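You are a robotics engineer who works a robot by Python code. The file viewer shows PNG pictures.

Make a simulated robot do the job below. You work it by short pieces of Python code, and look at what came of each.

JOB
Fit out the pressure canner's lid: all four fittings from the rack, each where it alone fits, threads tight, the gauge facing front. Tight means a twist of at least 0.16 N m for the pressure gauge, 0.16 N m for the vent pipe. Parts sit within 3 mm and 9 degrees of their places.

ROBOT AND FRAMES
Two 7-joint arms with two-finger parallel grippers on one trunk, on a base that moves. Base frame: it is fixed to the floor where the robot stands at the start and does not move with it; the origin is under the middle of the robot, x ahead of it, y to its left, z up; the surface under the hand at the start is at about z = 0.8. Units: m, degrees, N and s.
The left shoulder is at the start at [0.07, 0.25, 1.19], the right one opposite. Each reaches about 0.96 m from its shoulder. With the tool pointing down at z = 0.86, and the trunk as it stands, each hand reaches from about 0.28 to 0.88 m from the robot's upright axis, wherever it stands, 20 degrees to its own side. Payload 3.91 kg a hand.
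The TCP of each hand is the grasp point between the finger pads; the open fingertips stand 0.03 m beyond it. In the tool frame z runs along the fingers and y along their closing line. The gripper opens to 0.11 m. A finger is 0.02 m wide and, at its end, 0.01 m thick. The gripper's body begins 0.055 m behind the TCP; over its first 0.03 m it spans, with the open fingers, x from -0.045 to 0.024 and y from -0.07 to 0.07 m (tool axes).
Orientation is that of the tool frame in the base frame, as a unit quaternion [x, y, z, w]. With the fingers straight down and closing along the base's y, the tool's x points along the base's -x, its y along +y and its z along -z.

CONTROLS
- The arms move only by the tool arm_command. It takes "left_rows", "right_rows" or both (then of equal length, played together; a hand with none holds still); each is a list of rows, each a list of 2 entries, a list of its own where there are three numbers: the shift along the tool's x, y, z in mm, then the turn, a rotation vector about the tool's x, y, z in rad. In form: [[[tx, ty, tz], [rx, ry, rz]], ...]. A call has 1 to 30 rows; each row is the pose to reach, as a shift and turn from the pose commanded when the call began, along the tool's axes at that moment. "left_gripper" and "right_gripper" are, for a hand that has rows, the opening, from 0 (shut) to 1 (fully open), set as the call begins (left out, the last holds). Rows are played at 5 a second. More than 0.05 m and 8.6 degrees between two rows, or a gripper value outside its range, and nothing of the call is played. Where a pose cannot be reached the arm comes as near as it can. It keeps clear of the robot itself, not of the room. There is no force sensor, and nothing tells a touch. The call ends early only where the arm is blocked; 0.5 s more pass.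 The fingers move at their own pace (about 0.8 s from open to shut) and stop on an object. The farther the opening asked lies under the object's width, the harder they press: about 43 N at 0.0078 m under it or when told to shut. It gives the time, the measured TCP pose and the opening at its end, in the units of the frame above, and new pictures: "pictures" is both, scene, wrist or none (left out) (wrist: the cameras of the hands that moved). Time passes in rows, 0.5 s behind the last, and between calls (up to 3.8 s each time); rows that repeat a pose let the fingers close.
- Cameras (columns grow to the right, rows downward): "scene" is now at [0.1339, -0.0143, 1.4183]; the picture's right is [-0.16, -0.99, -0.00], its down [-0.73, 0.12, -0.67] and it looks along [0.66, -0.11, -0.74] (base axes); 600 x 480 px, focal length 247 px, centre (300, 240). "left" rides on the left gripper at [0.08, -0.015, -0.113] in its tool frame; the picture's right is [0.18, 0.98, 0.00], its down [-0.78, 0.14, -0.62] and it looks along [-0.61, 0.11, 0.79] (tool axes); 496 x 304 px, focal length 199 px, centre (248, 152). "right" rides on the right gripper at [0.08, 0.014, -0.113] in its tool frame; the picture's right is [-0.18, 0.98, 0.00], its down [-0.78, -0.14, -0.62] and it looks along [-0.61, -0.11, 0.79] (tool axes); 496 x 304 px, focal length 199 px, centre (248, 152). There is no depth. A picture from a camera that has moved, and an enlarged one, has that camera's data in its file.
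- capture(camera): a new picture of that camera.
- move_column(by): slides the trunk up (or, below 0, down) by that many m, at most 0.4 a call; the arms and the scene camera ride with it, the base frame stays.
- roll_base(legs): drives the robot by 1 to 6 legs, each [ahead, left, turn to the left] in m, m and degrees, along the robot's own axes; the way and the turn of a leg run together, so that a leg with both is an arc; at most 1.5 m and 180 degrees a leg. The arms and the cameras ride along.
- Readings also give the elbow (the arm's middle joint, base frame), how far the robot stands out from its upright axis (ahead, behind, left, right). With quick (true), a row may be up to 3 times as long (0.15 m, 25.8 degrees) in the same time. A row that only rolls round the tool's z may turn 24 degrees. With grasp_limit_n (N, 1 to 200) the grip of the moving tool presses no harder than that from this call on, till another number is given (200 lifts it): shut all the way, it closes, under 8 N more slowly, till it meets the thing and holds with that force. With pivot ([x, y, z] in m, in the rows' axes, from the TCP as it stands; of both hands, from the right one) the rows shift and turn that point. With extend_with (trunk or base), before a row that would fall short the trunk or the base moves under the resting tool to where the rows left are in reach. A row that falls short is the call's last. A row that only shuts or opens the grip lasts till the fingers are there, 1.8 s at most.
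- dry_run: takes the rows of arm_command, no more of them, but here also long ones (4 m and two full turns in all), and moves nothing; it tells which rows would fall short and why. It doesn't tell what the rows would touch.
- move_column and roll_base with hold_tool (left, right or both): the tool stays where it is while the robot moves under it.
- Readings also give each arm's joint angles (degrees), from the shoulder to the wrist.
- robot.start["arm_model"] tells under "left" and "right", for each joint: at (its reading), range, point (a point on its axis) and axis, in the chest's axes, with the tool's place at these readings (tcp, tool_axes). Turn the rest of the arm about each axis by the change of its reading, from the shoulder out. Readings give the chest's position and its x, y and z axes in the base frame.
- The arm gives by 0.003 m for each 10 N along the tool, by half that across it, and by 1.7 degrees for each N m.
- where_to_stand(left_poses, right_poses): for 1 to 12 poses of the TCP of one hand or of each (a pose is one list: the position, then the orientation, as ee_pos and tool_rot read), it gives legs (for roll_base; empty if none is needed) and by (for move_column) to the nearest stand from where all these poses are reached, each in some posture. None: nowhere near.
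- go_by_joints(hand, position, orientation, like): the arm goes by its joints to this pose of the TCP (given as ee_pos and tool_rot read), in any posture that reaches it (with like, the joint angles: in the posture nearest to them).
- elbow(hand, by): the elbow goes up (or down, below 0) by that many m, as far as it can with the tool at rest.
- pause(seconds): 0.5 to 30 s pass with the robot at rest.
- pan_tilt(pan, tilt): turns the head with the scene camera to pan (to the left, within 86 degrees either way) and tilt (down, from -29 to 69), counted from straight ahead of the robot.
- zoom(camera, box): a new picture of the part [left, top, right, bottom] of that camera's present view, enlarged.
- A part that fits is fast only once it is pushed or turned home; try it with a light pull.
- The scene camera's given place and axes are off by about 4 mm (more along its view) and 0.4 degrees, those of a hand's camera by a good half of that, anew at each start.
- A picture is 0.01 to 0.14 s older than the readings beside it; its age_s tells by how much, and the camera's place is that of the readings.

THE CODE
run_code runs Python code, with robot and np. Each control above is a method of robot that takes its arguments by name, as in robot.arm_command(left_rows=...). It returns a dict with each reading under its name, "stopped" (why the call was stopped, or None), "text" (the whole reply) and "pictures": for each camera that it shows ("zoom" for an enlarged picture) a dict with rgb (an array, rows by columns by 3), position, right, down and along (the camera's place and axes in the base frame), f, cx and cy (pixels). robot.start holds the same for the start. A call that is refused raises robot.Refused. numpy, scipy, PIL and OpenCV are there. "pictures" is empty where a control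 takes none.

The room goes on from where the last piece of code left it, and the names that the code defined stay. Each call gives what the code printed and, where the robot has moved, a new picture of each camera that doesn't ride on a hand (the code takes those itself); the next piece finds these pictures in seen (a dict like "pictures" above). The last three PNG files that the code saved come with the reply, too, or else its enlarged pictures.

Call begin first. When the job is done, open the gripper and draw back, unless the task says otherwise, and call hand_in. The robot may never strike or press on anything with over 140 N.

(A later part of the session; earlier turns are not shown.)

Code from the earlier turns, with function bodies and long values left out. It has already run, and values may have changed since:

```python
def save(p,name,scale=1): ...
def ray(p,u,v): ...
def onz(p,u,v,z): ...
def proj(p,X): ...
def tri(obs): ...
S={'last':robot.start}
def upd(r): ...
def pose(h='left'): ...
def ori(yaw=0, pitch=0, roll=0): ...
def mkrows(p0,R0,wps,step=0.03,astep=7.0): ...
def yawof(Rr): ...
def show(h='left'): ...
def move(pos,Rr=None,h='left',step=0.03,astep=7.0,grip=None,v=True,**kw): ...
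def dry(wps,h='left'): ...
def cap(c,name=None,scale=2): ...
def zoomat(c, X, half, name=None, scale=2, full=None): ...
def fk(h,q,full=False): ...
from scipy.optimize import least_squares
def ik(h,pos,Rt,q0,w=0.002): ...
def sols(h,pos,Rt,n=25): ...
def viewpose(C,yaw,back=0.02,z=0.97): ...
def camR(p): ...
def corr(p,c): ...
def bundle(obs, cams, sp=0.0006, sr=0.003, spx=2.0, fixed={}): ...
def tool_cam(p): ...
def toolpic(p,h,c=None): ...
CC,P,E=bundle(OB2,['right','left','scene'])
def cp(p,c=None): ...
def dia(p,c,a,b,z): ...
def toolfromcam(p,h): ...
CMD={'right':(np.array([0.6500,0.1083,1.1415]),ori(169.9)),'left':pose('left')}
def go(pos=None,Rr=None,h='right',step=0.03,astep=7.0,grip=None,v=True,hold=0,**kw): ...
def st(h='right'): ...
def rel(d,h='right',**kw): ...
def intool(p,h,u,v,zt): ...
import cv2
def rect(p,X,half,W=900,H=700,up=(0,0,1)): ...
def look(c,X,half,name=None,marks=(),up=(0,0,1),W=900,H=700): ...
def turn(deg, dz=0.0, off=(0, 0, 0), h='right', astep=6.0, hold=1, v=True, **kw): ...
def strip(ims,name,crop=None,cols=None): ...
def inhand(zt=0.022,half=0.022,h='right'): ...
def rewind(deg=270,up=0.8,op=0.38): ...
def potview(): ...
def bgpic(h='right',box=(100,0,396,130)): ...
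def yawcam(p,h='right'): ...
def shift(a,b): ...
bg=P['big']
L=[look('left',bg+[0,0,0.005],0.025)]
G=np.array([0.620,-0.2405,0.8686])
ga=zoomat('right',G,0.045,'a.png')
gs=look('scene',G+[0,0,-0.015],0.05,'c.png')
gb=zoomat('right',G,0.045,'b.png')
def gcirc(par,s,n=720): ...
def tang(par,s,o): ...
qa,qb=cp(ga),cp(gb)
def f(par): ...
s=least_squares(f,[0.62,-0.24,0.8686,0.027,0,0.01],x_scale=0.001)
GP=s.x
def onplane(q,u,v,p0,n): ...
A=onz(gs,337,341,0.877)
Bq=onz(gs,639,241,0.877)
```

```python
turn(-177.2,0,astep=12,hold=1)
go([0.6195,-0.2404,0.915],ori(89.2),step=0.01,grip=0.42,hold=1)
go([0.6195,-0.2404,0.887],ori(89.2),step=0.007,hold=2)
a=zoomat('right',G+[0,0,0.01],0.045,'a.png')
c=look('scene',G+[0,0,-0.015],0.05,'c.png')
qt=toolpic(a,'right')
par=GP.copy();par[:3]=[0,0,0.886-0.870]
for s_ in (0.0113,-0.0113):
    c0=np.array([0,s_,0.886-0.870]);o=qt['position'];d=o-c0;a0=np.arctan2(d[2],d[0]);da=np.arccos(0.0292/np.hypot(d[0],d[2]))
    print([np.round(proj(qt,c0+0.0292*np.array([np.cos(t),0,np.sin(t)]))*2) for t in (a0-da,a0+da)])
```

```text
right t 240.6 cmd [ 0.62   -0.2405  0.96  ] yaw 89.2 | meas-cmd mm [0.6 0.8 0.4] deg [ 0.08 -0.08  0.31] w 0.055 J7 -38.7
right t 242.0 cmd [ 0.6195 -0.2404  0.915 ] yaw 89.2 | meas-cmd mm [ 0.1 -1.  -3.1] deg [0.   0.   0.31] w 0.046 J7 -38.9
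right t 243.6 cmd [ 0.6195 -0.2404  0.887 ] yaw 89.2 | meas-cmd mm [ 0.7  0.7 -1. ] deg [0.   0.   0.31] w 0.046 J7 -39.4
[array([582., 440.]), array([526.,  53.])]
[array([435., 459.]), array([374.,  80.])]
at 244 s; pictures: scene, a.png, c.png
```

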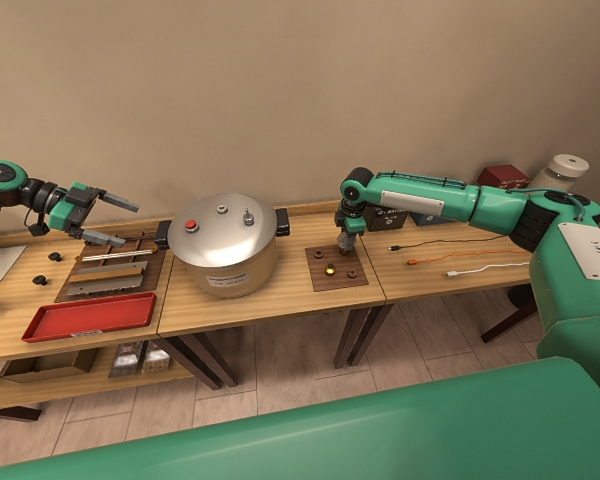

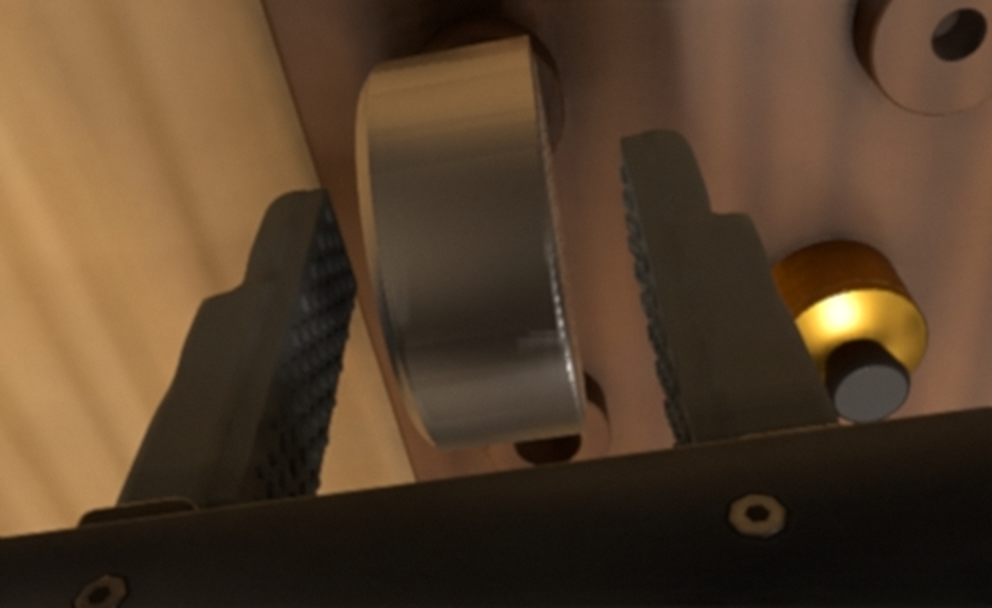

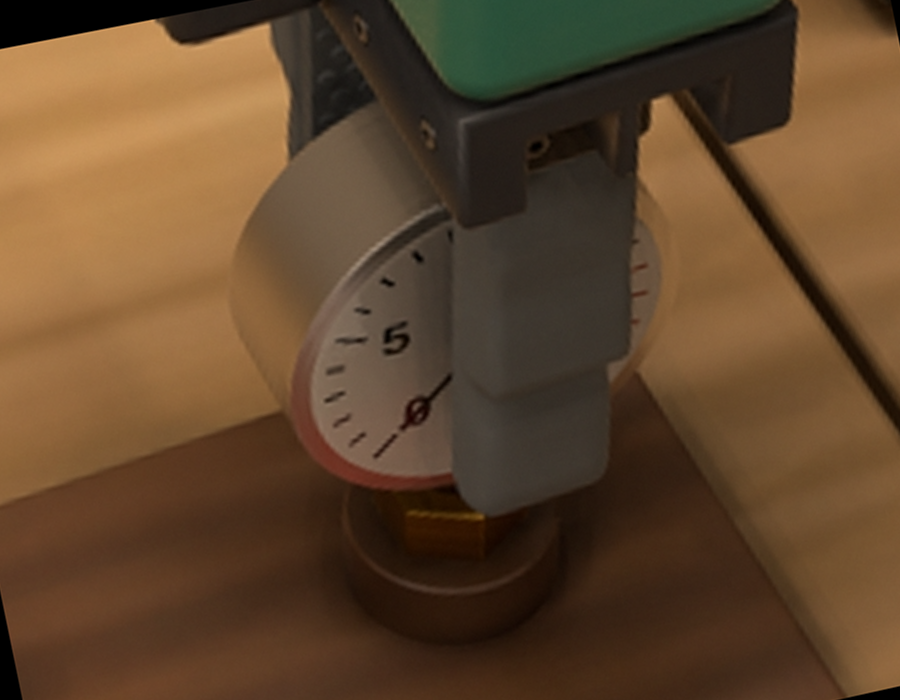

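```python
rel([0,-1.1,0],hold=2)
go(grip=0.0,hold=6,grasp_limit_n=25)
a=inhand(0.016,0.045)
rel([0,0,30],step=0.004)
b=inhand(0.016,0.045);strip([a,b],'a.png')
rel([0,0,60],step=0.02,hold=1)
c=look('scene',G+[0,0,0.01],0.08,'c.png')
```

```text
right t 244.2 cmd [ 0.6195 -0.2415  0.887 ] yaw 89.2 | meas-cmd mm [-0.2  1.5 -1.7] deg [0.   0.   0.31] w 0.046 J7 -39.4
right t 246.6 cmd [ 0.6195 -0.2415  0.887 ] yaw 89.2 | meas-cmd mm [ 1.1  1.8 -0.7] deg [-0.16 -0.16  0.23] w 0.0237 J7 -39.3
right t 248.7 cmd [ 0.6195 -0.2415  0.917 ] yaw 89.2 | meas-cmd mm [0.1 1.  0.2] deg [-0.   -0.16  0.31] w 0.0237 J7 -38.9
right t 250.0 cmd [ 0.6195 -0.2415  0.977 ] yaw 89.2 | meas-cmd mm [-0.1 -0.5  0.6] deg [-0.16 -0.16  0.23] w 0.0237 J7 -38.5
at 250 s; pictures: scene, a.png, c.png
```

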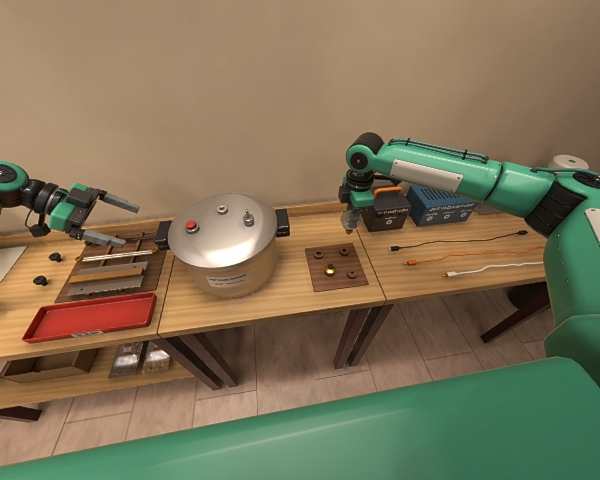

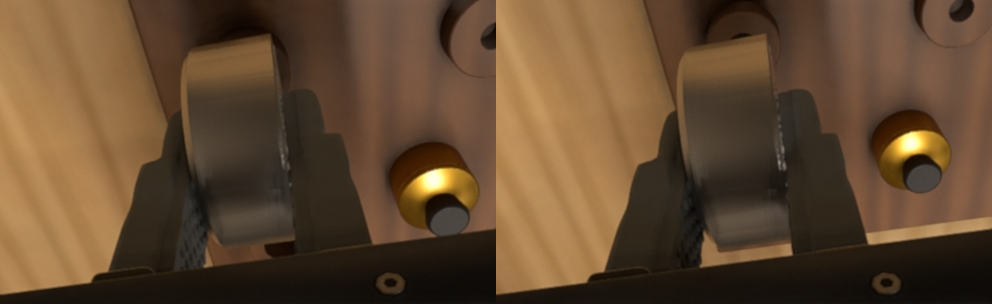

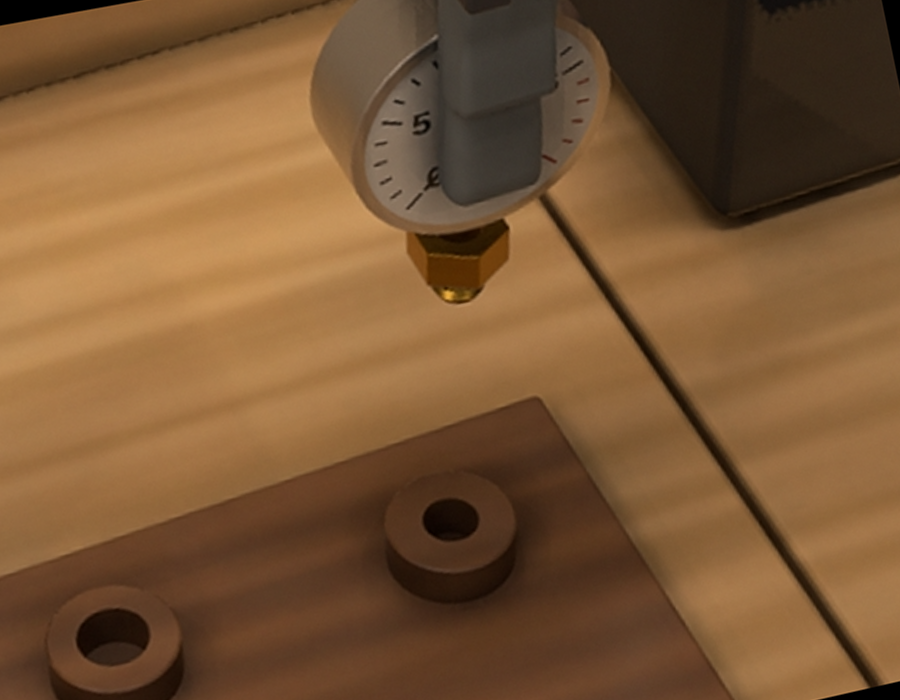

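```python
md=P['mid']
go([0.6195,-0.2415,1.17],ori(89.2))
go([md[0],md[1],1.17],ori(75))
go([md[0],md[1],1.10],ori(75),step=0.01,hold=2)
print(S['last']['right_joint angles'],S['last']['right_elbow'])
go([0.665,0.33,1.05],ori(-90,50),'left',hold=2)
a=look('left',md+[0,0,0.035],0.06,'a.png');print(a['mmpx'],a['right'])
b=look('scene',md+[0,0,0.035],0.06,'b.png');print(b['right'])
```

```text
right t 252.0 cmd [ 0.6195 -0.2415  1.17  ] yaw 89.2 | meas-cmd mm [ 1.8  1.6 -0.5] deg [-0.16 -0.16  0.31] w 0.0237 J7 -38.3
right t 255.1 cmd [0.6728 0.1155 1.17  ] yaw 75.0 | meas-cmd mm [-0.1 -0.4 -1.2] deg [ 0.21 -0.27 -0.11] w 0.0237 J7 -16.5
right t 257.4 cmd [0.6728 0.1155 1.1   ] yaw 75.0 | meas-cmd mm [-1.5  0.5  0.3] deg [ 0.14 -0.18 -0.11] w 0.0237 J7 -14.9
[95.0, -5.0, -85.1, 54.9, 91.2, -96.1, -14.9] [0.465, -0.1942, 1.2518]
left t 258.7 cmd [0.665 0.33  1.05 ] yaw -90.0 | meas-cmd mm [ 1.7 -1.5  0.3] deg [ 0.06  0.   -0.18] w 0.1101 J7 -74.5
0.17142857142857143 [-0.9983 -0.0587  0.    ]
[ 0.2278 -0.9737  0.    ]
at 259 s; pictures: scene, a.png, b.png
```

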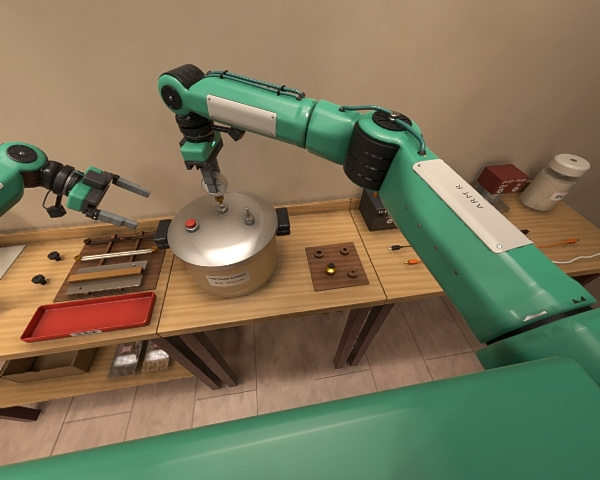

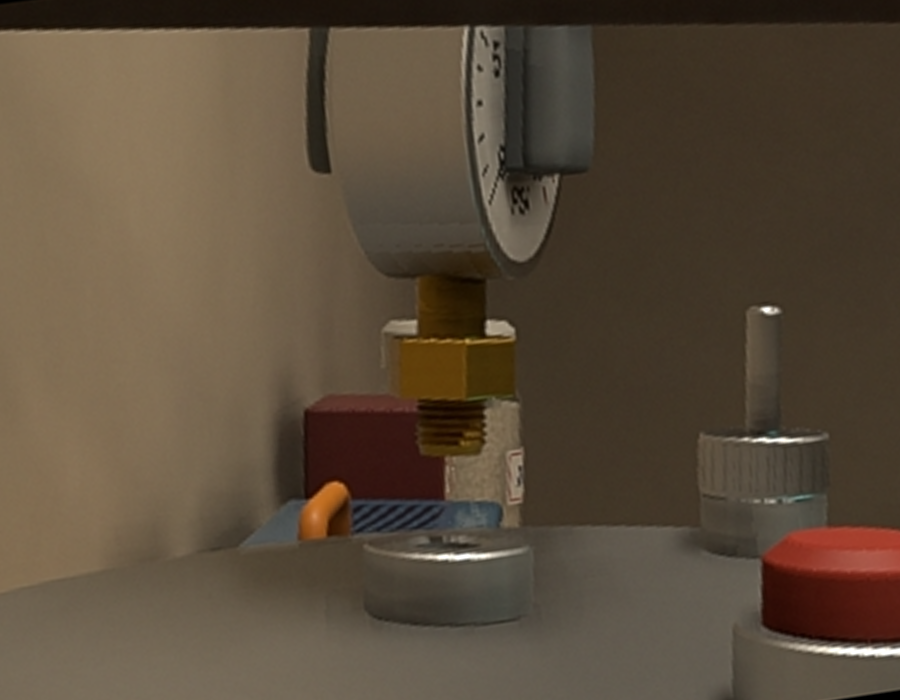

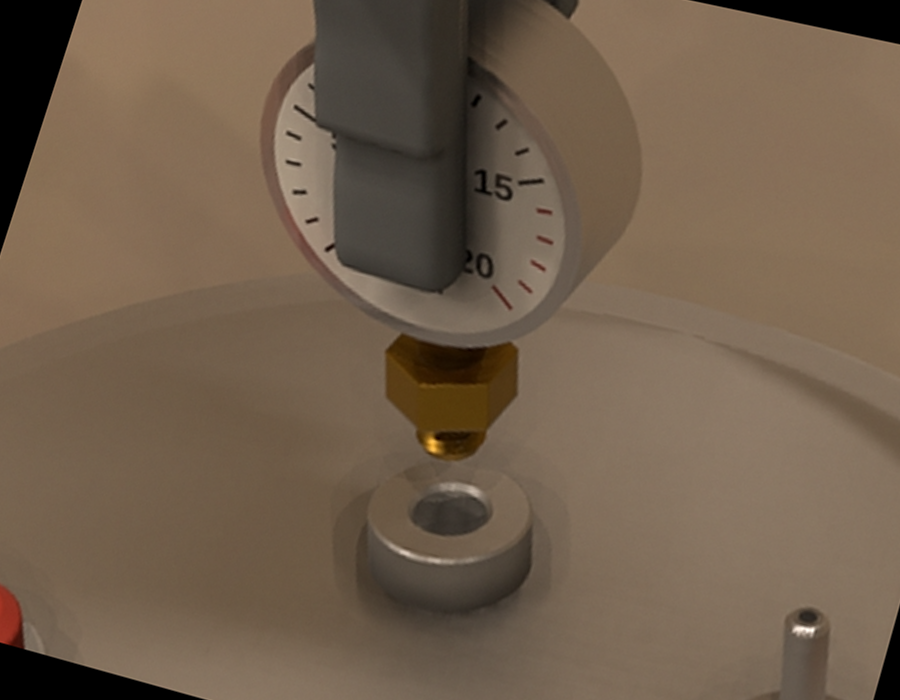

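```python
rel([0.3,0.2,-13],step=0.003,hold=2)
a=look('left',md+[0,0,0.01],0.03,'a.png')
b=look('scene',md+[0,0,0.01],0.03,'b.png')
```

```text
right t 260.1 cmd [0.6731 0.1157 1.087 ] yaw 75.0 | meas-cmd mm [-1.6  0.1  0.5] deg [ 0.14 -0.18 -0.11] w 0.0237 J7 -14.7
at 260 s; pictures: scene, a.png, b.png
```

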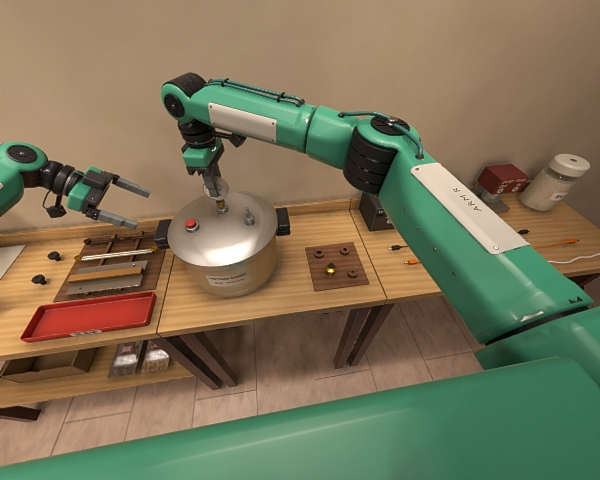

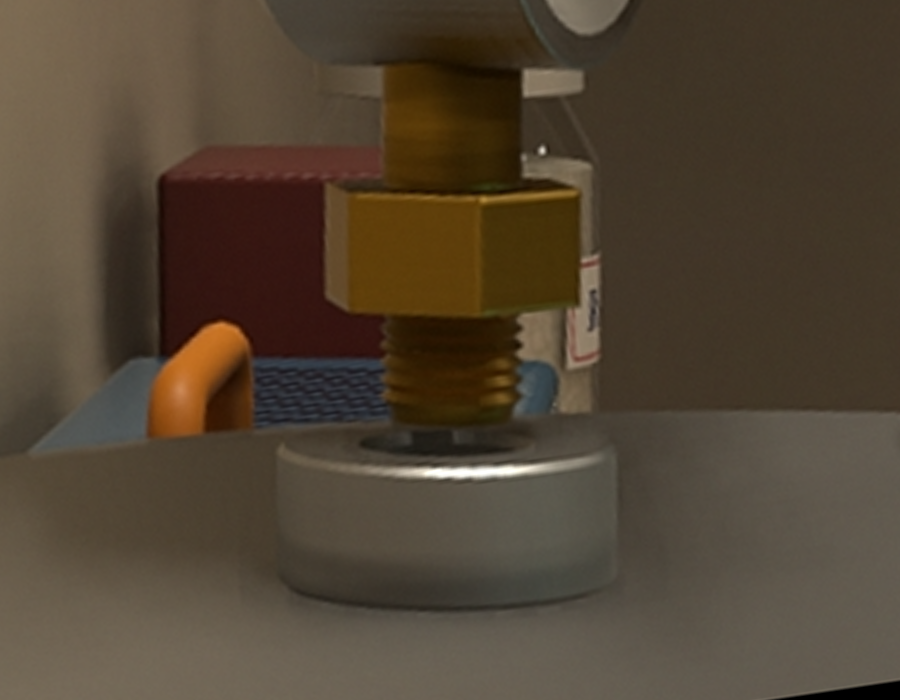

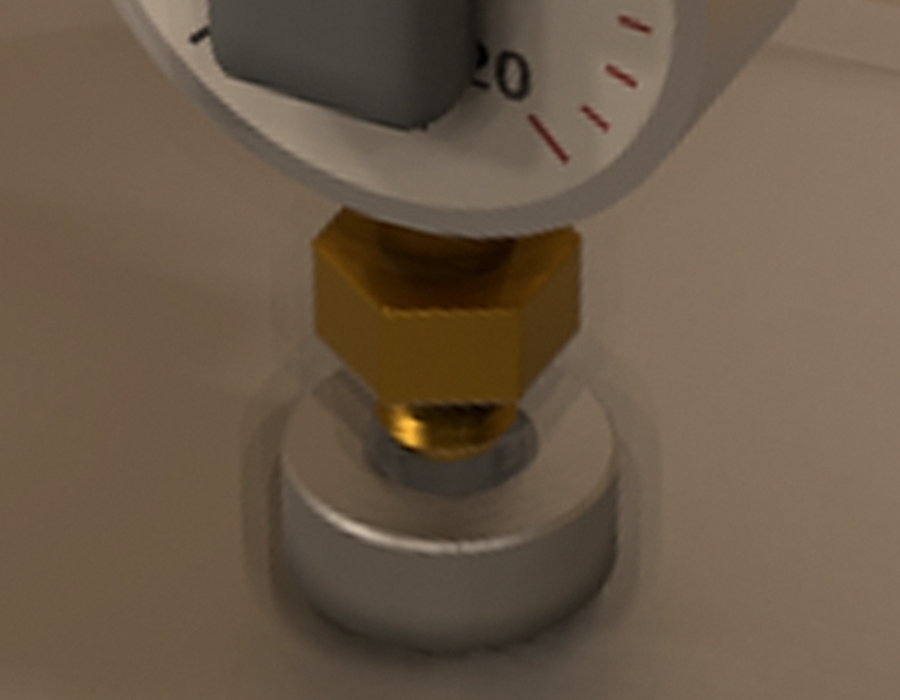

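```python
rel([0.3,-0.15,-5],step=0.001,hold=1)
L=[look('left',md+[0,0,0.01],0.03)]
rel([0,0,-3],step=0.001,hold=1)
L.append(look('left',md+[0,0,0.01],0.03))
rel([0,0,-1.5],step=0.001,hold=1)
L.append(look('left',md+[0,0,0.01],0.03))
strip(L,'a.png',(240,50,660,650))
```

```text
right t 261.8 cmd [0.6734 0.1155 1.082 ] yaw 75.0 | meas-cmd mm [-1.   0.3  0.6] deg [ 0.14 -0.18 -0.11] w 0.0237 J7 -14.7
right t 263.1 cmd [0.6734 0.1155 1.079 ] yaw 75.0 | meas-cmd mm [-0.6  0.4  1.1] deg [ 0.14 -0.18 -0.11] w 0.0238 J7 -14.6
right t 263.9 cmd [0.6734 0.1155 1.0775] yaw 75.0 | meas-cmd mm [-0.5  0.4  2.6] deg [ 0.14 -0.18 -0.11] w 0.0237 J7 -14.8
at 264 s; pictures: scene, a.png
```

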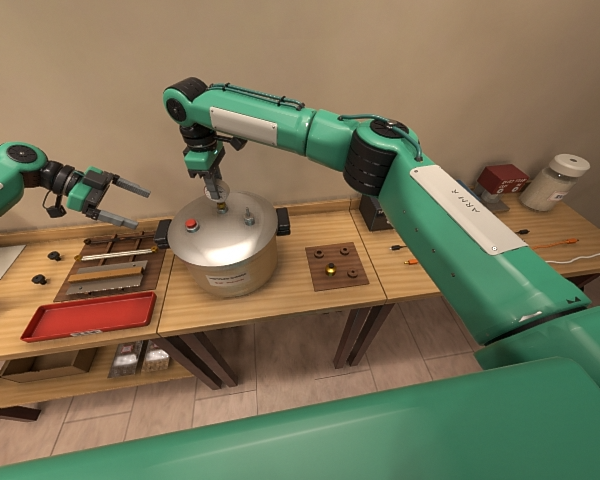

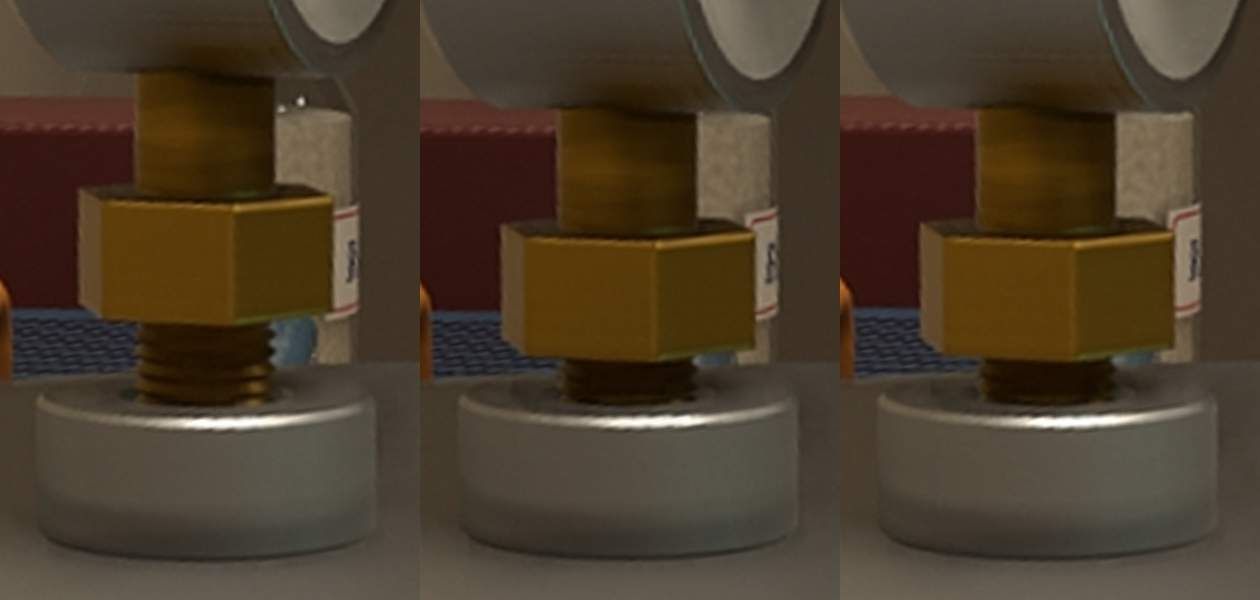

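```python
TOT=0
L=[L[-1]]
def gturn(d,dz=None,**kw):
    global TOT
    r=turn(d,-d/360*1.4 if dz is None else dz,**kw); TOT+=d
    return r
for d in (45,60,60):
    gturn(d); L.append(look('left',md+[0,0,0.01],0.03))
strip(L,'a.png',(240,150,660,650))
```

```text
right t 265.9 cmd [0.6734 0.1155 1.0773] yaw 30.0 | meas-cmd mm [-0.3  0.2  2.7] deg [-0.08 -0.14  0.02] w 0.0237 J7 30.2
right t 268.3 cmd [0.6734 0.1155 1.0771] yaw -30.0 | meas-cmd mm [0.1 0.5 2.4] deg [-0.11  0.03  0.2 ] w 0.0237 J7 89.7
right t 270.6 cmd [0.6734 0.1155 1.0769] yaw -90.0 | meas-cmd mm [-0.3  0.3  2.4] deg [-0.08  0.08 -0.16] w 0.0237 J7 149.8
at 271 s; pictures: scene, a.png
```

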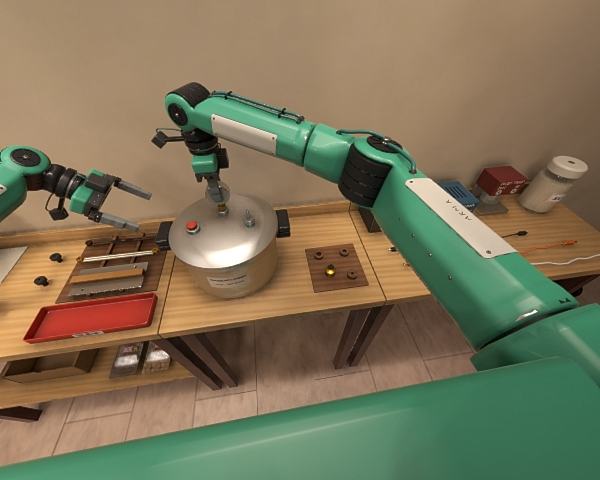

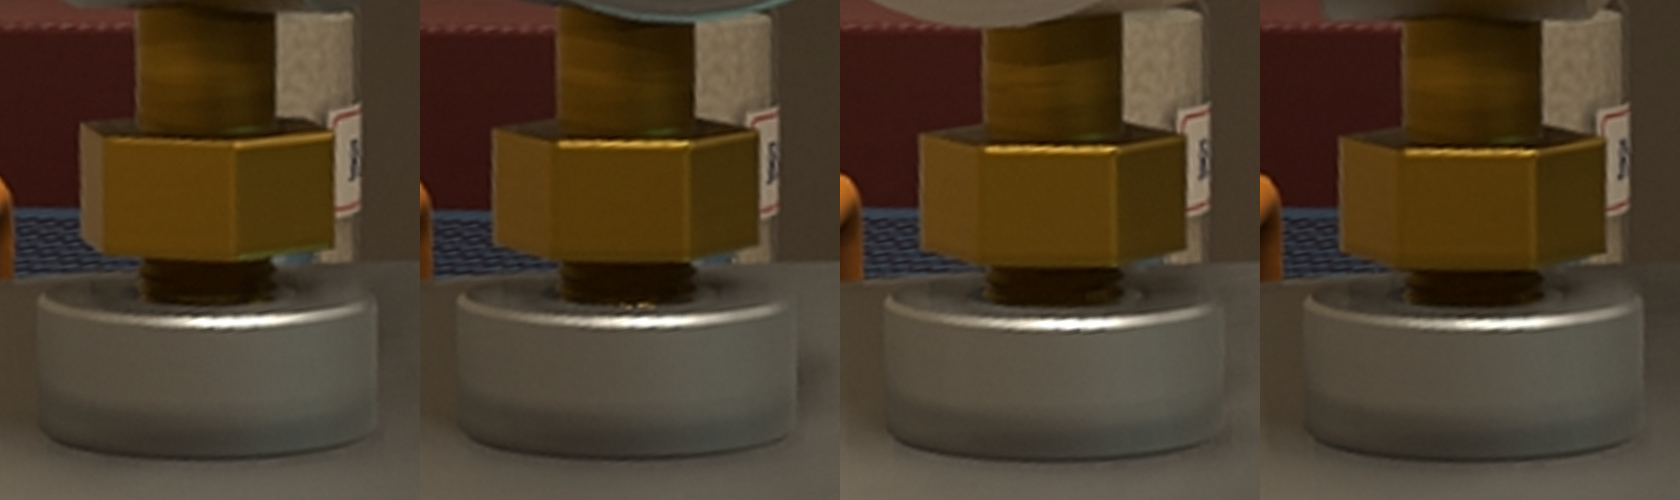

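```python
def gregrip(up,back=180,lim=25):
    rel([0,0,up],v=False)
    go(grip=0.8,hold=4,v=False)
    turn(-back,0,astep=15,hold=1,v=False)
    go(grip=0.0,hold=7,grasp_limit_n=lim)
gregrip(2.2)
L=[look('left',md+[0,0,0.01],0.03)]
rel([0,0,-0.7],v=False)
gturn(180); L.append(look('left',md+[0,0,0.01],0.03))
gregrip(0.7)
rel([0,0,-0.7],v=False)
gturn(180); L.append(look('left',md+[0,0,0.01],0.03))
strip(L,'a.png',(240,150,660,650));print(TOT)
```

```text
right t 279.4 cmd [0.6734 0.1155 1.0791] yaw 90.0 | meas-cmd mm [0.  0.1 0.1] deg [-0.24  0.08  0.16] w 0.0234 J7 -30.6
right t 286.4 cmd [0.6734 0.1155 1.0777] yaw -90.0 | meas-cmd mm [-0.6 -0.4  0.2] deg [0.32 0.   0.16] w 0.0234 J7 148.8
right t 295.0 cmd [0.6734 0.1155 1.0784] yaw 90.0 | meas-cmd mm [-0.9 -0.1  1.3] deg [ 0.24 -0.08  0.16] w 0.0238 J7 -30.5
right t 302.2 cmd [0.6734 0.1155 1.077 ] yaw -90.0 | meas-cmd mm [-0.6  0.1  0.6] deg [ 0.08  0.08 -0.  ] w 0.0238 J7 148.9
525
at 302 s; pictures: scene, a.png
```

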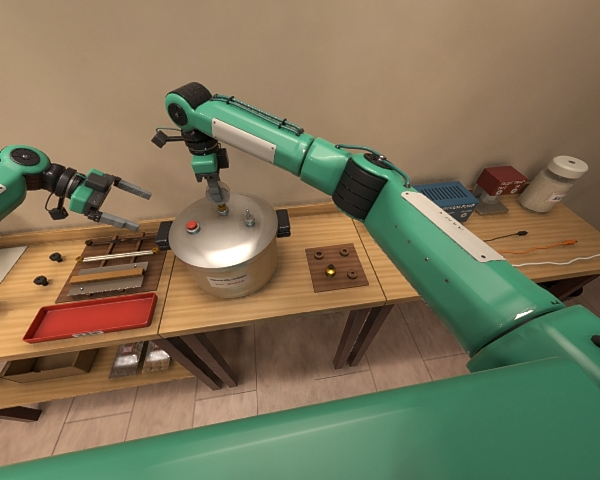

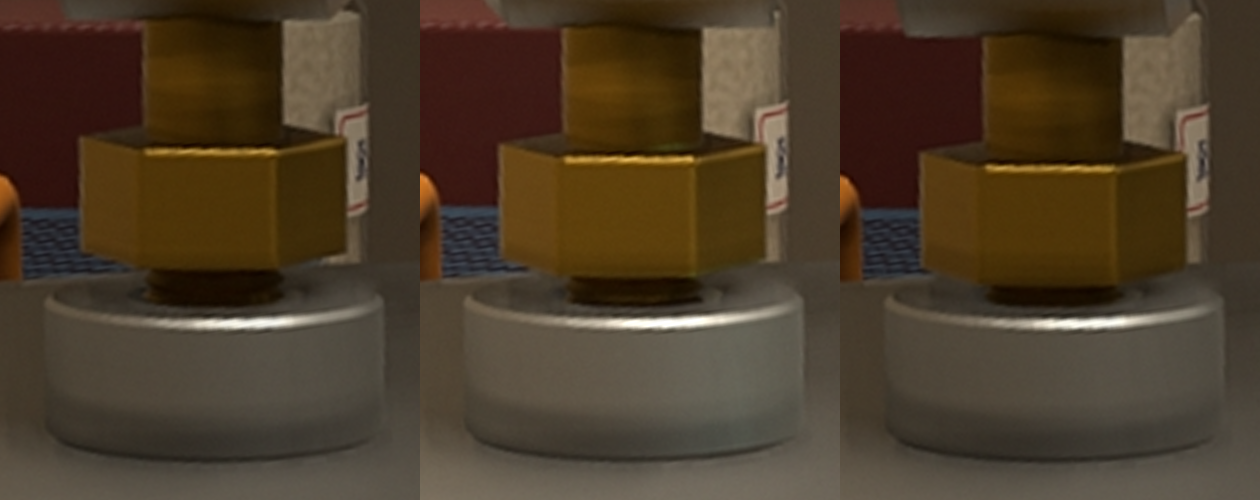

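```python
def lag():
    p=robot.capture(camera='right')['pictures']['right']
    l1=(yawcam(p)-yawof(CMD['right'][1])+180)%360-180
    l2=(yawof(pose('right')[1])-yawof(CMD['right'][1])+180)%360-180
    return round(float(l1),2),round(float(l2),2)
L=[]
for s_ in range(2):
    gregrip(0.7); print('free',lag())
    rel([0,0,-0.7],v=False)
    for k in range(4):
        gturn(45,v=False); l=lag(); print(TOT,l)
        if min(l)>0.9: break
    L.append(look('left',md+[0,0,0.01],0.03))
    if min(l)>0.9: break
strip(L,'a.png',(240,150,660,650));st()
```

```text
right t 311.0 cmd [0.6734 0.1155 1.0777] yaw 90.0 | meas-cmd mm [-0.5 -0.5  0. ] deg [0.16 0.16 0.08] w 0.0234 J7 -30.5
free (0.15, 0.08)
570 (0.24, 0.18)
615 (0.08, -0.11)
660 (0.22, 0.18)
705 (-0.05, -0.16)
right t 327.9 cmd [0.6734 0.1155 1.077 ] yaw 90.0 | meas-cmd mm [-0.8  0.3 -0.9] deg [ 0.08 -0.08 -0.16] w 0.0238 J7 -30.3
free (-0.16, -0.16)
750 (0.23, 0.18)
795 (0.36, 0.57)
840 (0.28, 0.23)
885 (0.34, 0.32)
right t 335.9 cmd [0.6734 0.1155 1.0756] yaw -90.0 | meas-cmd mm [0.1 1.4 0.6] deg [0.   0.   0.32] w 0.0238 J7 147.0
at 336 s; pictures: scene, a.png
```

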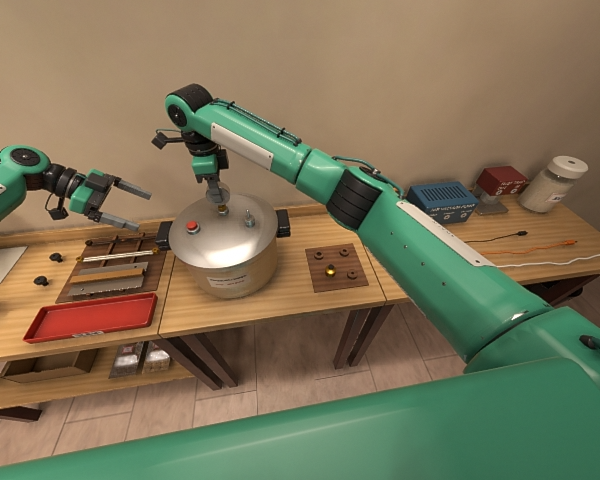

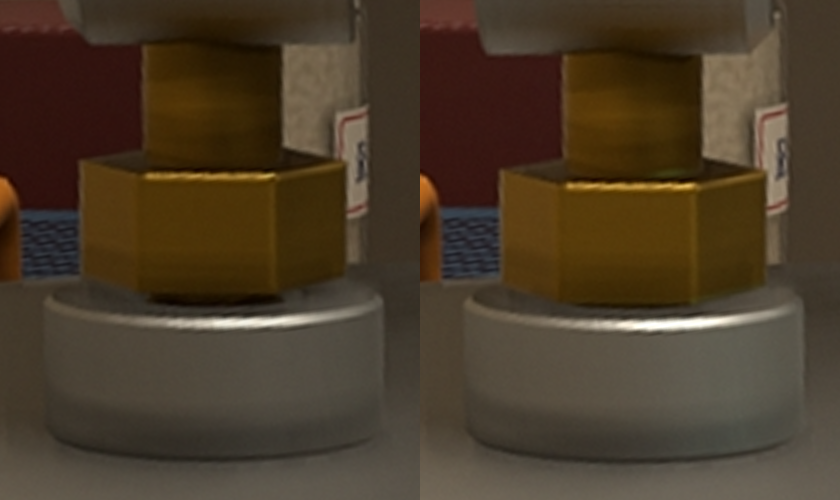

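```python
print(S['last']['right_joint angles'],S['last']['right_elbow'],S['last']['chest position'])
BOX=[(0,0,196,120),(0,110,196,230),(300,0,496,120),(300,90,496,210)]
def bgset(): return [bgpic(box=b) for b in BOX]
def relrot(A,Bs,dbg=None):
    D1=[];D2=[];vis=[]
    for a,b in zip(A,Bs):
        ga_=cv2.GaussianBlur(cv2.cvtColor(a['rgb'],cv2.COLOR_RGB2GRAY),(0,0),1.0);gb_=cv2.GaussianBlur(cv2.cvtColor(b['rgb'],cv2.COLOR_RGB2GRAY),(0,0),1.0)
        p0=cv2.goodFeaturesToTrack(ga_,60,0.02,10,blockSize=9)
        im=a['rgb'].copy()
        if p0 is not None:
            p1,s_,e=cv2.calcOpticalFlowPyrLK(ga_,gb_,p0,None,winSize=(25,25),maxLevel=2)
            qt=toolpic(a,'right')
            for x0,x1,ok in zip(p0[:,0],p1[:,0],s_[:,0]):
                if not ok: continue
                o,d0=ray(qt,*x0);_,d1=ray(qt,*x1)
                # skip the gripper itself (rays that cross its body)
                X=o+d0*((-0.055-o[2])/d0[2]) if d0[2]>0.05 else None
                X2=o+d0*((0.024-o[0])/d0[0]) if d0[0]<-0.01 else None
                if X2 is not None and ((X2[2]<-0.045 and abs(X2[1])<0.095) or (X2[2]<0.06 and abs(X2[1])<0.08)): continue
                w=cp(a,'right');ow,dw=ray(w,*x0)
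                hit=ow+dw*((1.0-ow[2])/dw[2]) if dw[2]<-0.01 else None
                if hit is not None and np.hypot(hit[0]-0.625,hit[1]-0.115)<0.17: continue
                D1.append(d0);D2.append(d1)
                cv2.arrowedLine(im,tuple(int(t) for t in x0),tuple(int(t) for t in x0+(x1-x0)*5),(0,255,0),1)
        vis.append(im)
    D1=np.array(D1);D2=np.array(D2)
    s=least_squares(lambda w:((D1-np.cross(w,D1))-D2).ravel()*500,np.zeros(3),loss='soft_l1',f_scale=0.3)
    if dbg: strip(vis,dbg,cols=2)
    return np.degrees(s.x),len(D1),np.median(np.abs(s.fun))
A0=bgset(); l0=lag()
go(grip=0.3,hold=3)
A1=bgset(); print(l0,lag())
print('hand turned (tool axes, +z = clockwise)',relrot(A0,A1,'a.png'))
```

```text
[80.9, -8.0, -63.2, 55.1, 65.6, -106.7, 147.0] [0.4597, -0.1748, 1.1701] [0.0046, 0.0031, 1.2225]
right t 337.1 cmd [0.6734 0.1155 1.0756] yaw -90.0 | meas-cmd mm [-1.4  0.9  0.4] deg [-0.08  0.08  0.32] w 0.0327 J7 147.1
(0.34, 0.32) (0.31, 0.32)
hand turned (tool axes, +z = clockwise) (array([ 0.0044, -0.0819,  0.1238]), 6, np.float64(0.06619321033099479))
at 337 s; pictures: scene, a.png
```

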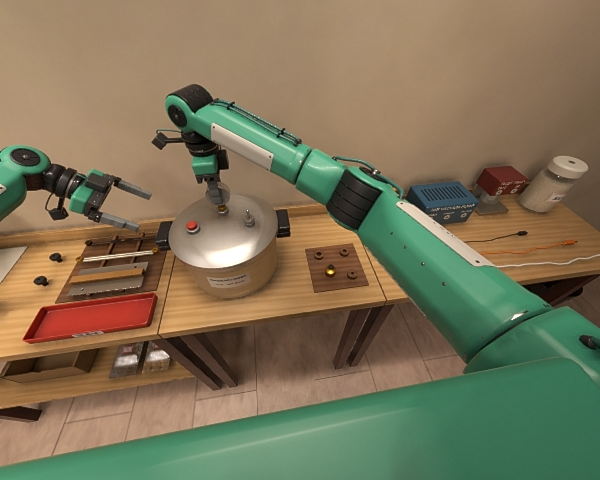

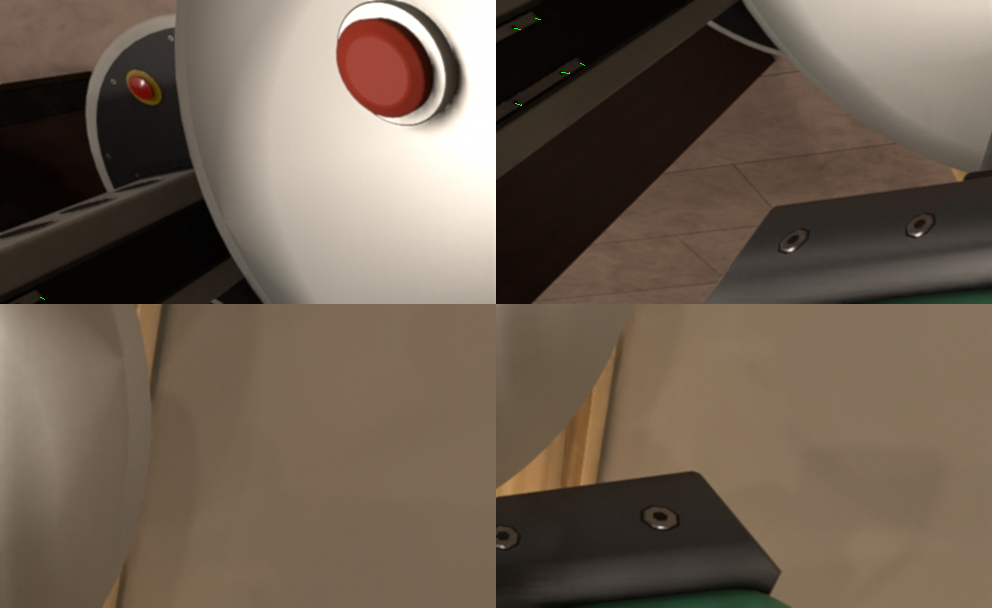

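```python
go(grip=0.8,hold=4,v=False)
r=upd(robot.elbow(hand='right',by=0.06)); print(r['right_joint angles'],r['right_elbow']); st()
turn(-180,0.5,astep=15,hold=1)
go(grip=0.0,hold=7,grasp_limit_n=40)
print('free',lag())
rel([0,0,-0.5],v=False)
def spring():
    l0=lag();j0=S['last']['right_joint angles'][6]
    go(grip=0.3,hold=3,v=False); l1=lag(); j1=S['last']['right_joint angles'][6]
    go(grip=0.0,hold=3,v=False)
    return l0,l1,round(j1-j0,2)
L=[]
for d in (45,45,30,15,15):
    gturn(d,v=False,astep=5); l=lag()
    print(TOT,l, spring() if TOT>=1000 else '', S['last']['right_gripper_width'])
    if min(l)>1.1: break
a=look('left',md+[0,0,0.01],0.03,'a.png');st()
```

```text
[84.6, -6.4, -71.1, 55.5, 73.7, -102.5, 149.3] [0.4623, -0.187, 1.1914]
right t 339.6 cmd [0.6734 0.1155 1.0756] yaw -90.0 | meas-cmd mm [-1.1  1.   0. ] deg [-0.16 -0.32 -0.16] w 0.0879 J7 149.3
right t 342.7 cmd [0.6734 0.1155 1.0761] yaw 90.0 | meas-cmd mm [-0.3 -0.1 -0.1] deg [-0.16 -0.    0.16] w 0.0879 J7 -30.2
right t 344.8 cmd [0.6734 0.1155 1.0761] yaw 90.0 | meas-cmd mm [ 0.  -0.1 -0.2] deg [ 0.16 -0.16  0.24] w 0.0233 J7 -30.2
free (0.27, 0.24)
930 (0.09, 0.03)  0.0233
975 (0.11, -0.0)  0.0233
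1005 (0.11, 0.09) ((0.11, 0.09), (0.01, 0.09), 0.0) 0.0234
1020 (0.09, 0.33) ((0.09, 0.33), (0.19, 0.08), 0.2) 0.0235
1035 (-0.03, -0.0) ((-0.03, -0.0), (0.09, -0.0), 0.0) 0.0234
right t 359.9 cmd [0.6734 0.1155 1.075 ] yaw -60.0 | meas-cmd mm [0.2 0.2 0.1] deg [ 0.16  0.04 -0.  ] w 0.0234 J7 118.4
at 360 s; pictures: scene, a.png
```

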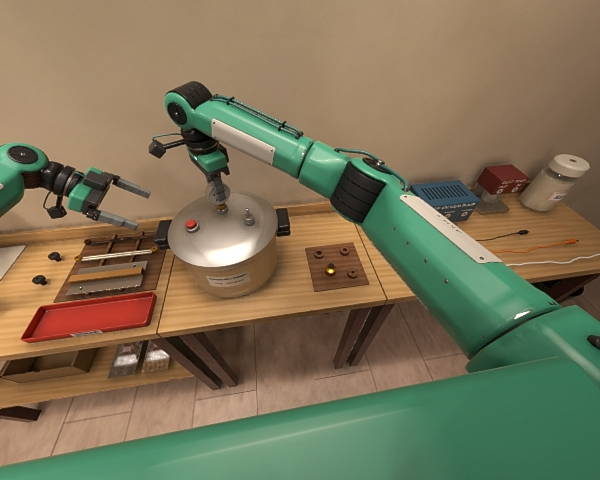

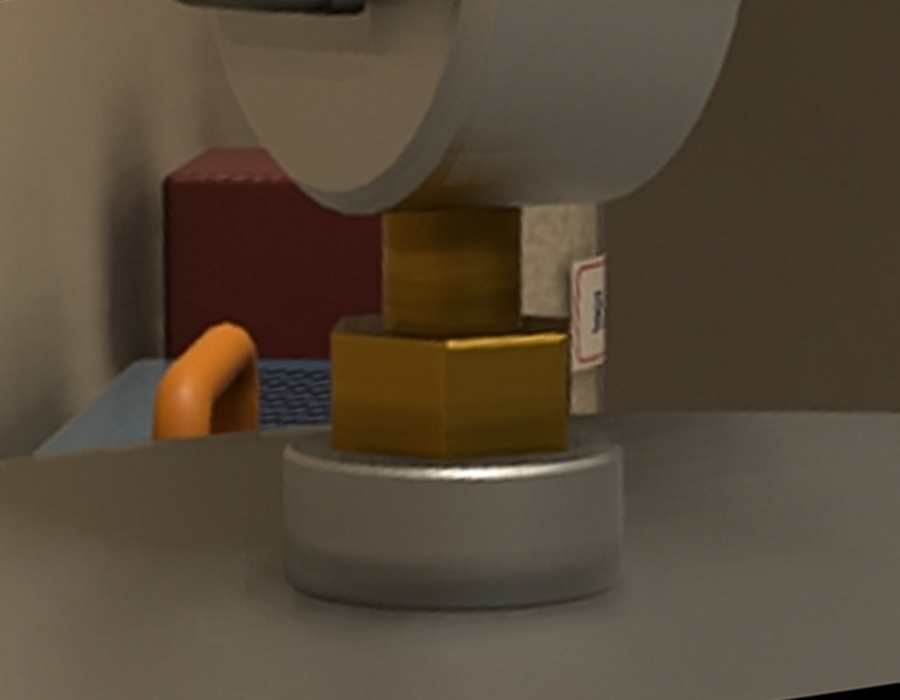

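```python
def relrot(A,Bs,dbg=None):
    D1=[];D2=[];vis=[]
    for a,b in zip(A,Bs):
        def pre(p):
            g=np.log(cv2.cvtColor(p['rgb'],cv2.COLOR_RGB2GRAY).astype(np.float32)+20)
            g=cv2.GaussianBlur(g,(0,0),1.2)-cv2.GaussianBlur(g,(0,0),8)
            return np.clip(128+g*400,0,255).astype(np.uint8)
        ga_,gb_=pre(a),pre(b)
        qt=toolpic(a,'right');w=cp(a,'right')
        uu,vv=np.meshgrid(np.arange(496),np.arange(304))
        def dirs(q):
            d=q['along']+np.multiply.outer((uu-q['cx'])/q['f'],q['right'])+np.multiply.outer((vv-q['cy'])/q['f'],q['down']);return d
        d=dirs(qt);o=qt['position'];t=(0.024-o[0])/np.minimum(d[...,0],-1e-3);X=o+d*t[...,None]
        m=~(((X[...,2]<-0.045)&(abs(X[...,1])<0.09))|((X[...,2]<0.06)&(abs(X[...,1])<0.06)))
        d=dirs(w);o=w['position'];t=(0.99-o[2])/np.minimum(d[...,2],-1e-3);X=o+d*t[...,None]
        m&=np.hypot(X[...,0]-0.625,X[...,1]-0.115)>0.15
        m=cv2.erode(m.astype(np.uint8),np.ones((25,25),np.uint8))*255
        p0=cv2.goodFeaturesToTrack(ga_,40,0.05,12,blockSize=11,mask=m)
        im=a['rgb'].copy()
        if p0 is not None:
            p1,s_,e=cv2.calcOpticalFlowPyrLK(ga_,gb_,p0,None,winSize=(25,25),maxLevel=2)
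            for x0,x1,ok,er in zip(p0[:,0],p1[:,0],s_[:,0],e[:,0]):
                if not ok or np.linalg.norm(x1-x0)>15: continue
                D1.append(ray(qt,*x0)[1]);D2.append(ray(qt,*x1)[1])
                cv2.arrowedLine(im,tuple(int(t) for t in x0),tuple(int(t) for t in x0+(x1-x0)*5),(0,255,0),1)
        vis.append(im)
    D1=np.array(D1);D2=np.array(D2)
    s=least_squares(lambda w:((D1-np.cross(w,D1))-D2).ravel()*500,np.zeros(3),loss='soft_l1',f_scale=0.2)
    if dbg: strip(vis,dbg,cols=2)
    return np.round(np.degrees(s.x),3),len(D1),round(float(np.median(np.abs(s.fun))),2)
def spring2(dbg=None,close=True):
    A0=bgset();l0=lag();j0=S['last']['right_joint angles'][6]
    go(grip=0.3,hold=3,v=False); A1=bgset(); l1=lag(); j1=S['last']['right_joint angles'][6]
    if close: go(grip=0.0,hold=3,v=False)
    print('TOT',TOT,'lag',l0,'->',l1,'dJ7',round(j1-j0,2),'img',relrot(A0,A1,dbg))
    return l0
for d in (10,10,10):
    gturn(d,v=False,astep=3.5); l=spring2('b.png')
    if min(l)>1.2: break
a=look('left',md+[0,0,0.01],0.03,'a.png');st()
```

```text
TOT 1045 lag (0.43, 0.52) -> (-0.13, -0.05) dJ7 0.4 img (array([-0.114,  0.013,  0.486]), 59, 0.95)
TOT 1055 lag (0.34, 0.23) -> (0.31, 0.23) dJ7 0.1 img (array([ 0.08 , -0.045,  0.051]), 81, 0.19)
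TOT 1065 lag (0.27, 0.16) -> (0.27, 0.16) dJ7 -0.1 img (array([ 0.032, -0.053,  0.018]), 67, 0.28)
right t 370.1 cmd [0.6734 0.1155 1.0749] yaw -90.0 | meas-cmd mm [-0.6  1.2 -0.4] deg [-0.    0.16  0.16] w 0.0232 J7 147.4
at 370 s; pictures: scene, b.png, a.png
```

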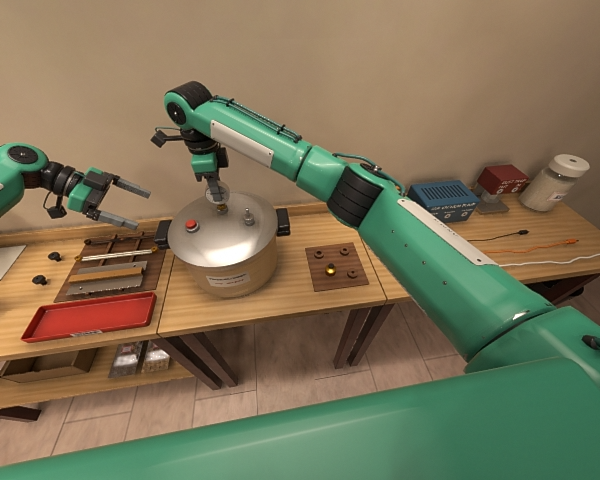

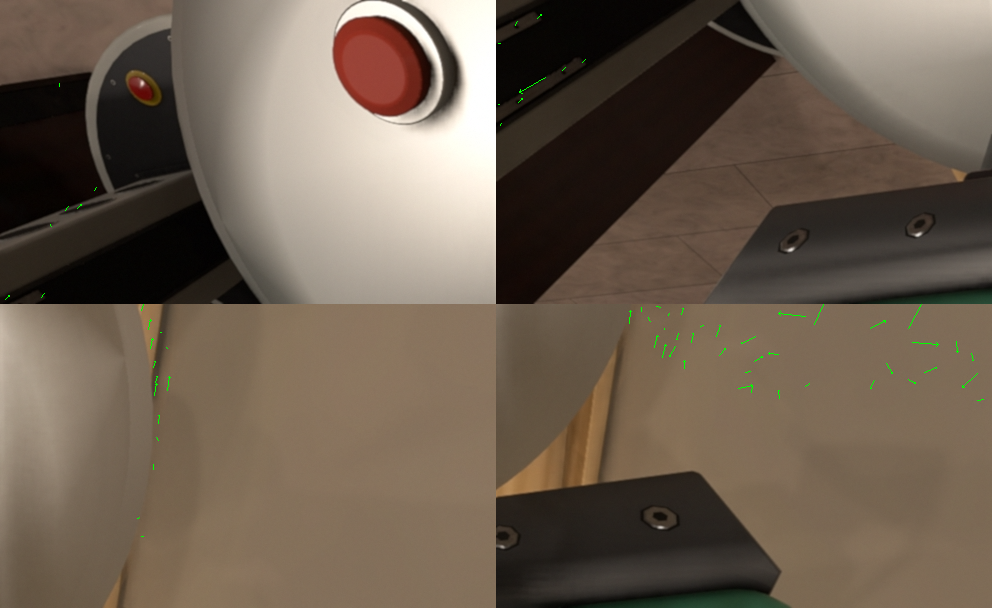

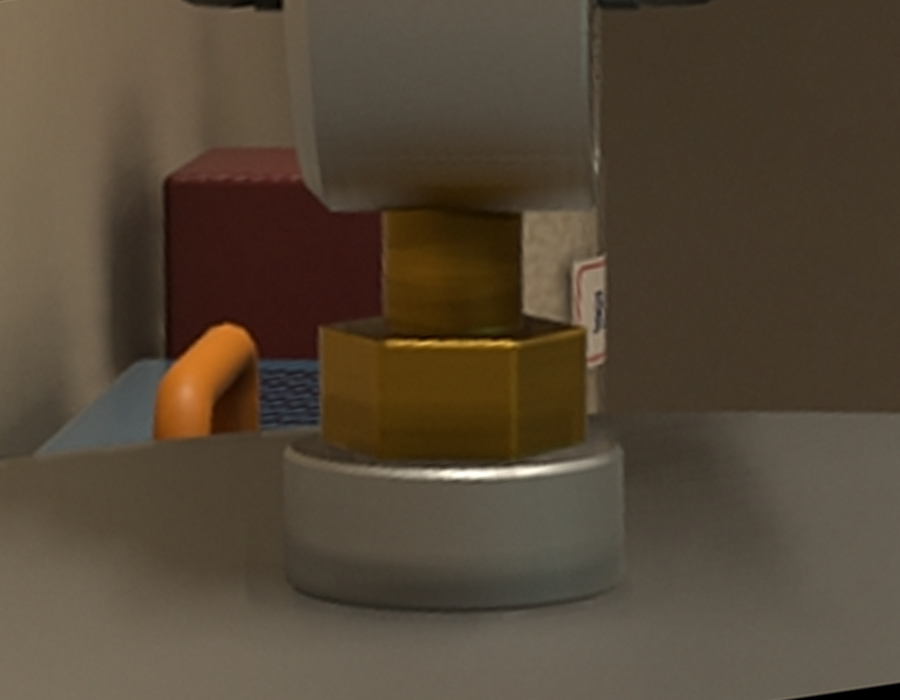

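```python
FB=[(15,10,98,61),(62,143,145,194),(8,70,91,121)]
FM=[(130,40,400,270),(130,60,400,230),(20,60,380,280)]
def farset(): return [bgpic(box=b) for b in FB]
def pshift(a,b,m):
    def pre(p):
        g=np.log(cv2.cvtColor(p['rgb'],cv2.COLOR_RGB2GRAY).astype(np.float32)+20)
        g=cv2.GaussianBlur(g,(0,0),1.5)-cv2.GaussianBlur(g,(0,0),12); return g
    A,Bq=pre(a),pre(b); T=A[m[1]:m[3],m[0]:m[2]]
    pad=60;Bp=cv2.copyMakeBorder(Bq,pad,pad,pad,pad,cv2.BORDER_CONSTANT,value=0)
    res=cv2.matchTemplate(Bp,T,cv2.TM_CCOEFF_NORMED); y,x=np.unravel_index(res.argmax(),res.shape)
    dx=0.5*(res[y,x-1]-res[y,x+1])/(res[y,x-1]-2*res[y,x]+res[y,x+1]); dy=0.5*(res[y-1,x]-res[y+1,x])/(res[y-1,x]-2*res[y,x]+res[y+1,x])
    return np.array([x+dx-pad-m[0],y+dy-pad-m[1]]),res.max()
def farrot(A,Bs):
    D1=[];D2=[];cs=[]
    for a,b,m in zip(A,Bs,FM):
        s_,c=pshift(a,b,m);x0=np.array([(m[0]+m[2])/2,(m[1]+m[3])/2]);qt=toolpic(a,'right')
        D1.append(ray(qt,*x0)[1]);D2.append(ray(qt,*(x0+s_))[1]);cs.append(round(float(c),2))
    D1=np.array(D1);D2=np.array(D2)
    s=least_squares(lambda w:((D1-np.cross(w,D1))-D2).ravel()*1200,np.zeros(3))
    return np.round(np.degrees(s.x),3),cs,round(float(np.abs(s.fun).max()),2)
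F0=farset();strip(F0,'a.png');F=F0;acc=0
for k in range(8):
    gturn(0.25,v=False,hold=1); F1=farset(); w=farrot(F,F1); acc+=w[0][2];F=F1
    print(TOT,'actual %.2f'%acc,w,lag(),S['last']['right_joint angles'][6])
go(grip=0.3,hold=3,v=False);F1=farset();print('release',farrot(F,F1),lag(),S['last']['right_joint angles'][6])
```

```text
1065.25 actual 0.09 (array([ 0.001, -0.039,  0.086]), [1.0, 0.99, 1.0], 0.11) (0.39, 0.33) 147.5
1065.5 actual 0.20 (array([-0.001, -0.007,  0.109]), [0.99, 1.0, 0.98], 0.15) (0.6, 0.58) 147.5
1065.75 actual 0.20 (array([0.002, 0.002, 0.008]), [1.0, 1.0, 1.0], 0.05) (0.85, 0.83) 147.5
1066.0 actual 1.03 (array([-0.018, -0.102,  0.832]), [0.83, 0.99, 0.92], 0.34) (0.27, 0.35) 148.1
1066.25 actual 1.03 (array([-0.003, -0.004, -0.002]), [1.0, 1.0, 1.0], 0.05) (0.52, 0.6) 148.1
1066.5 actual 1.22 (array([-0.064, -0.031,  0.188]), [1.0, 0.99, 0.99], 0.1) (0.61, 0.69) 148.3
1066.75 actual 1.40 (array([-0.004, -0.005,  0.176]), [0.98, 0.99, 0.99], 0.41) (0.7, 0.78) 148.4
1067.0 actual 2.12 (array([-0.048, -0.056,  0.72 ]), [0.88, 0.99, 0.94], 1.04) (0.42, 0.38) 149.1
release (array([ 0.007, -0.103,  0.575]), [0.91, 0.99, 0.96], 0.64) (-0.17, -0.11) 149.6
at 375 s; pictures: scene, a.png
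```

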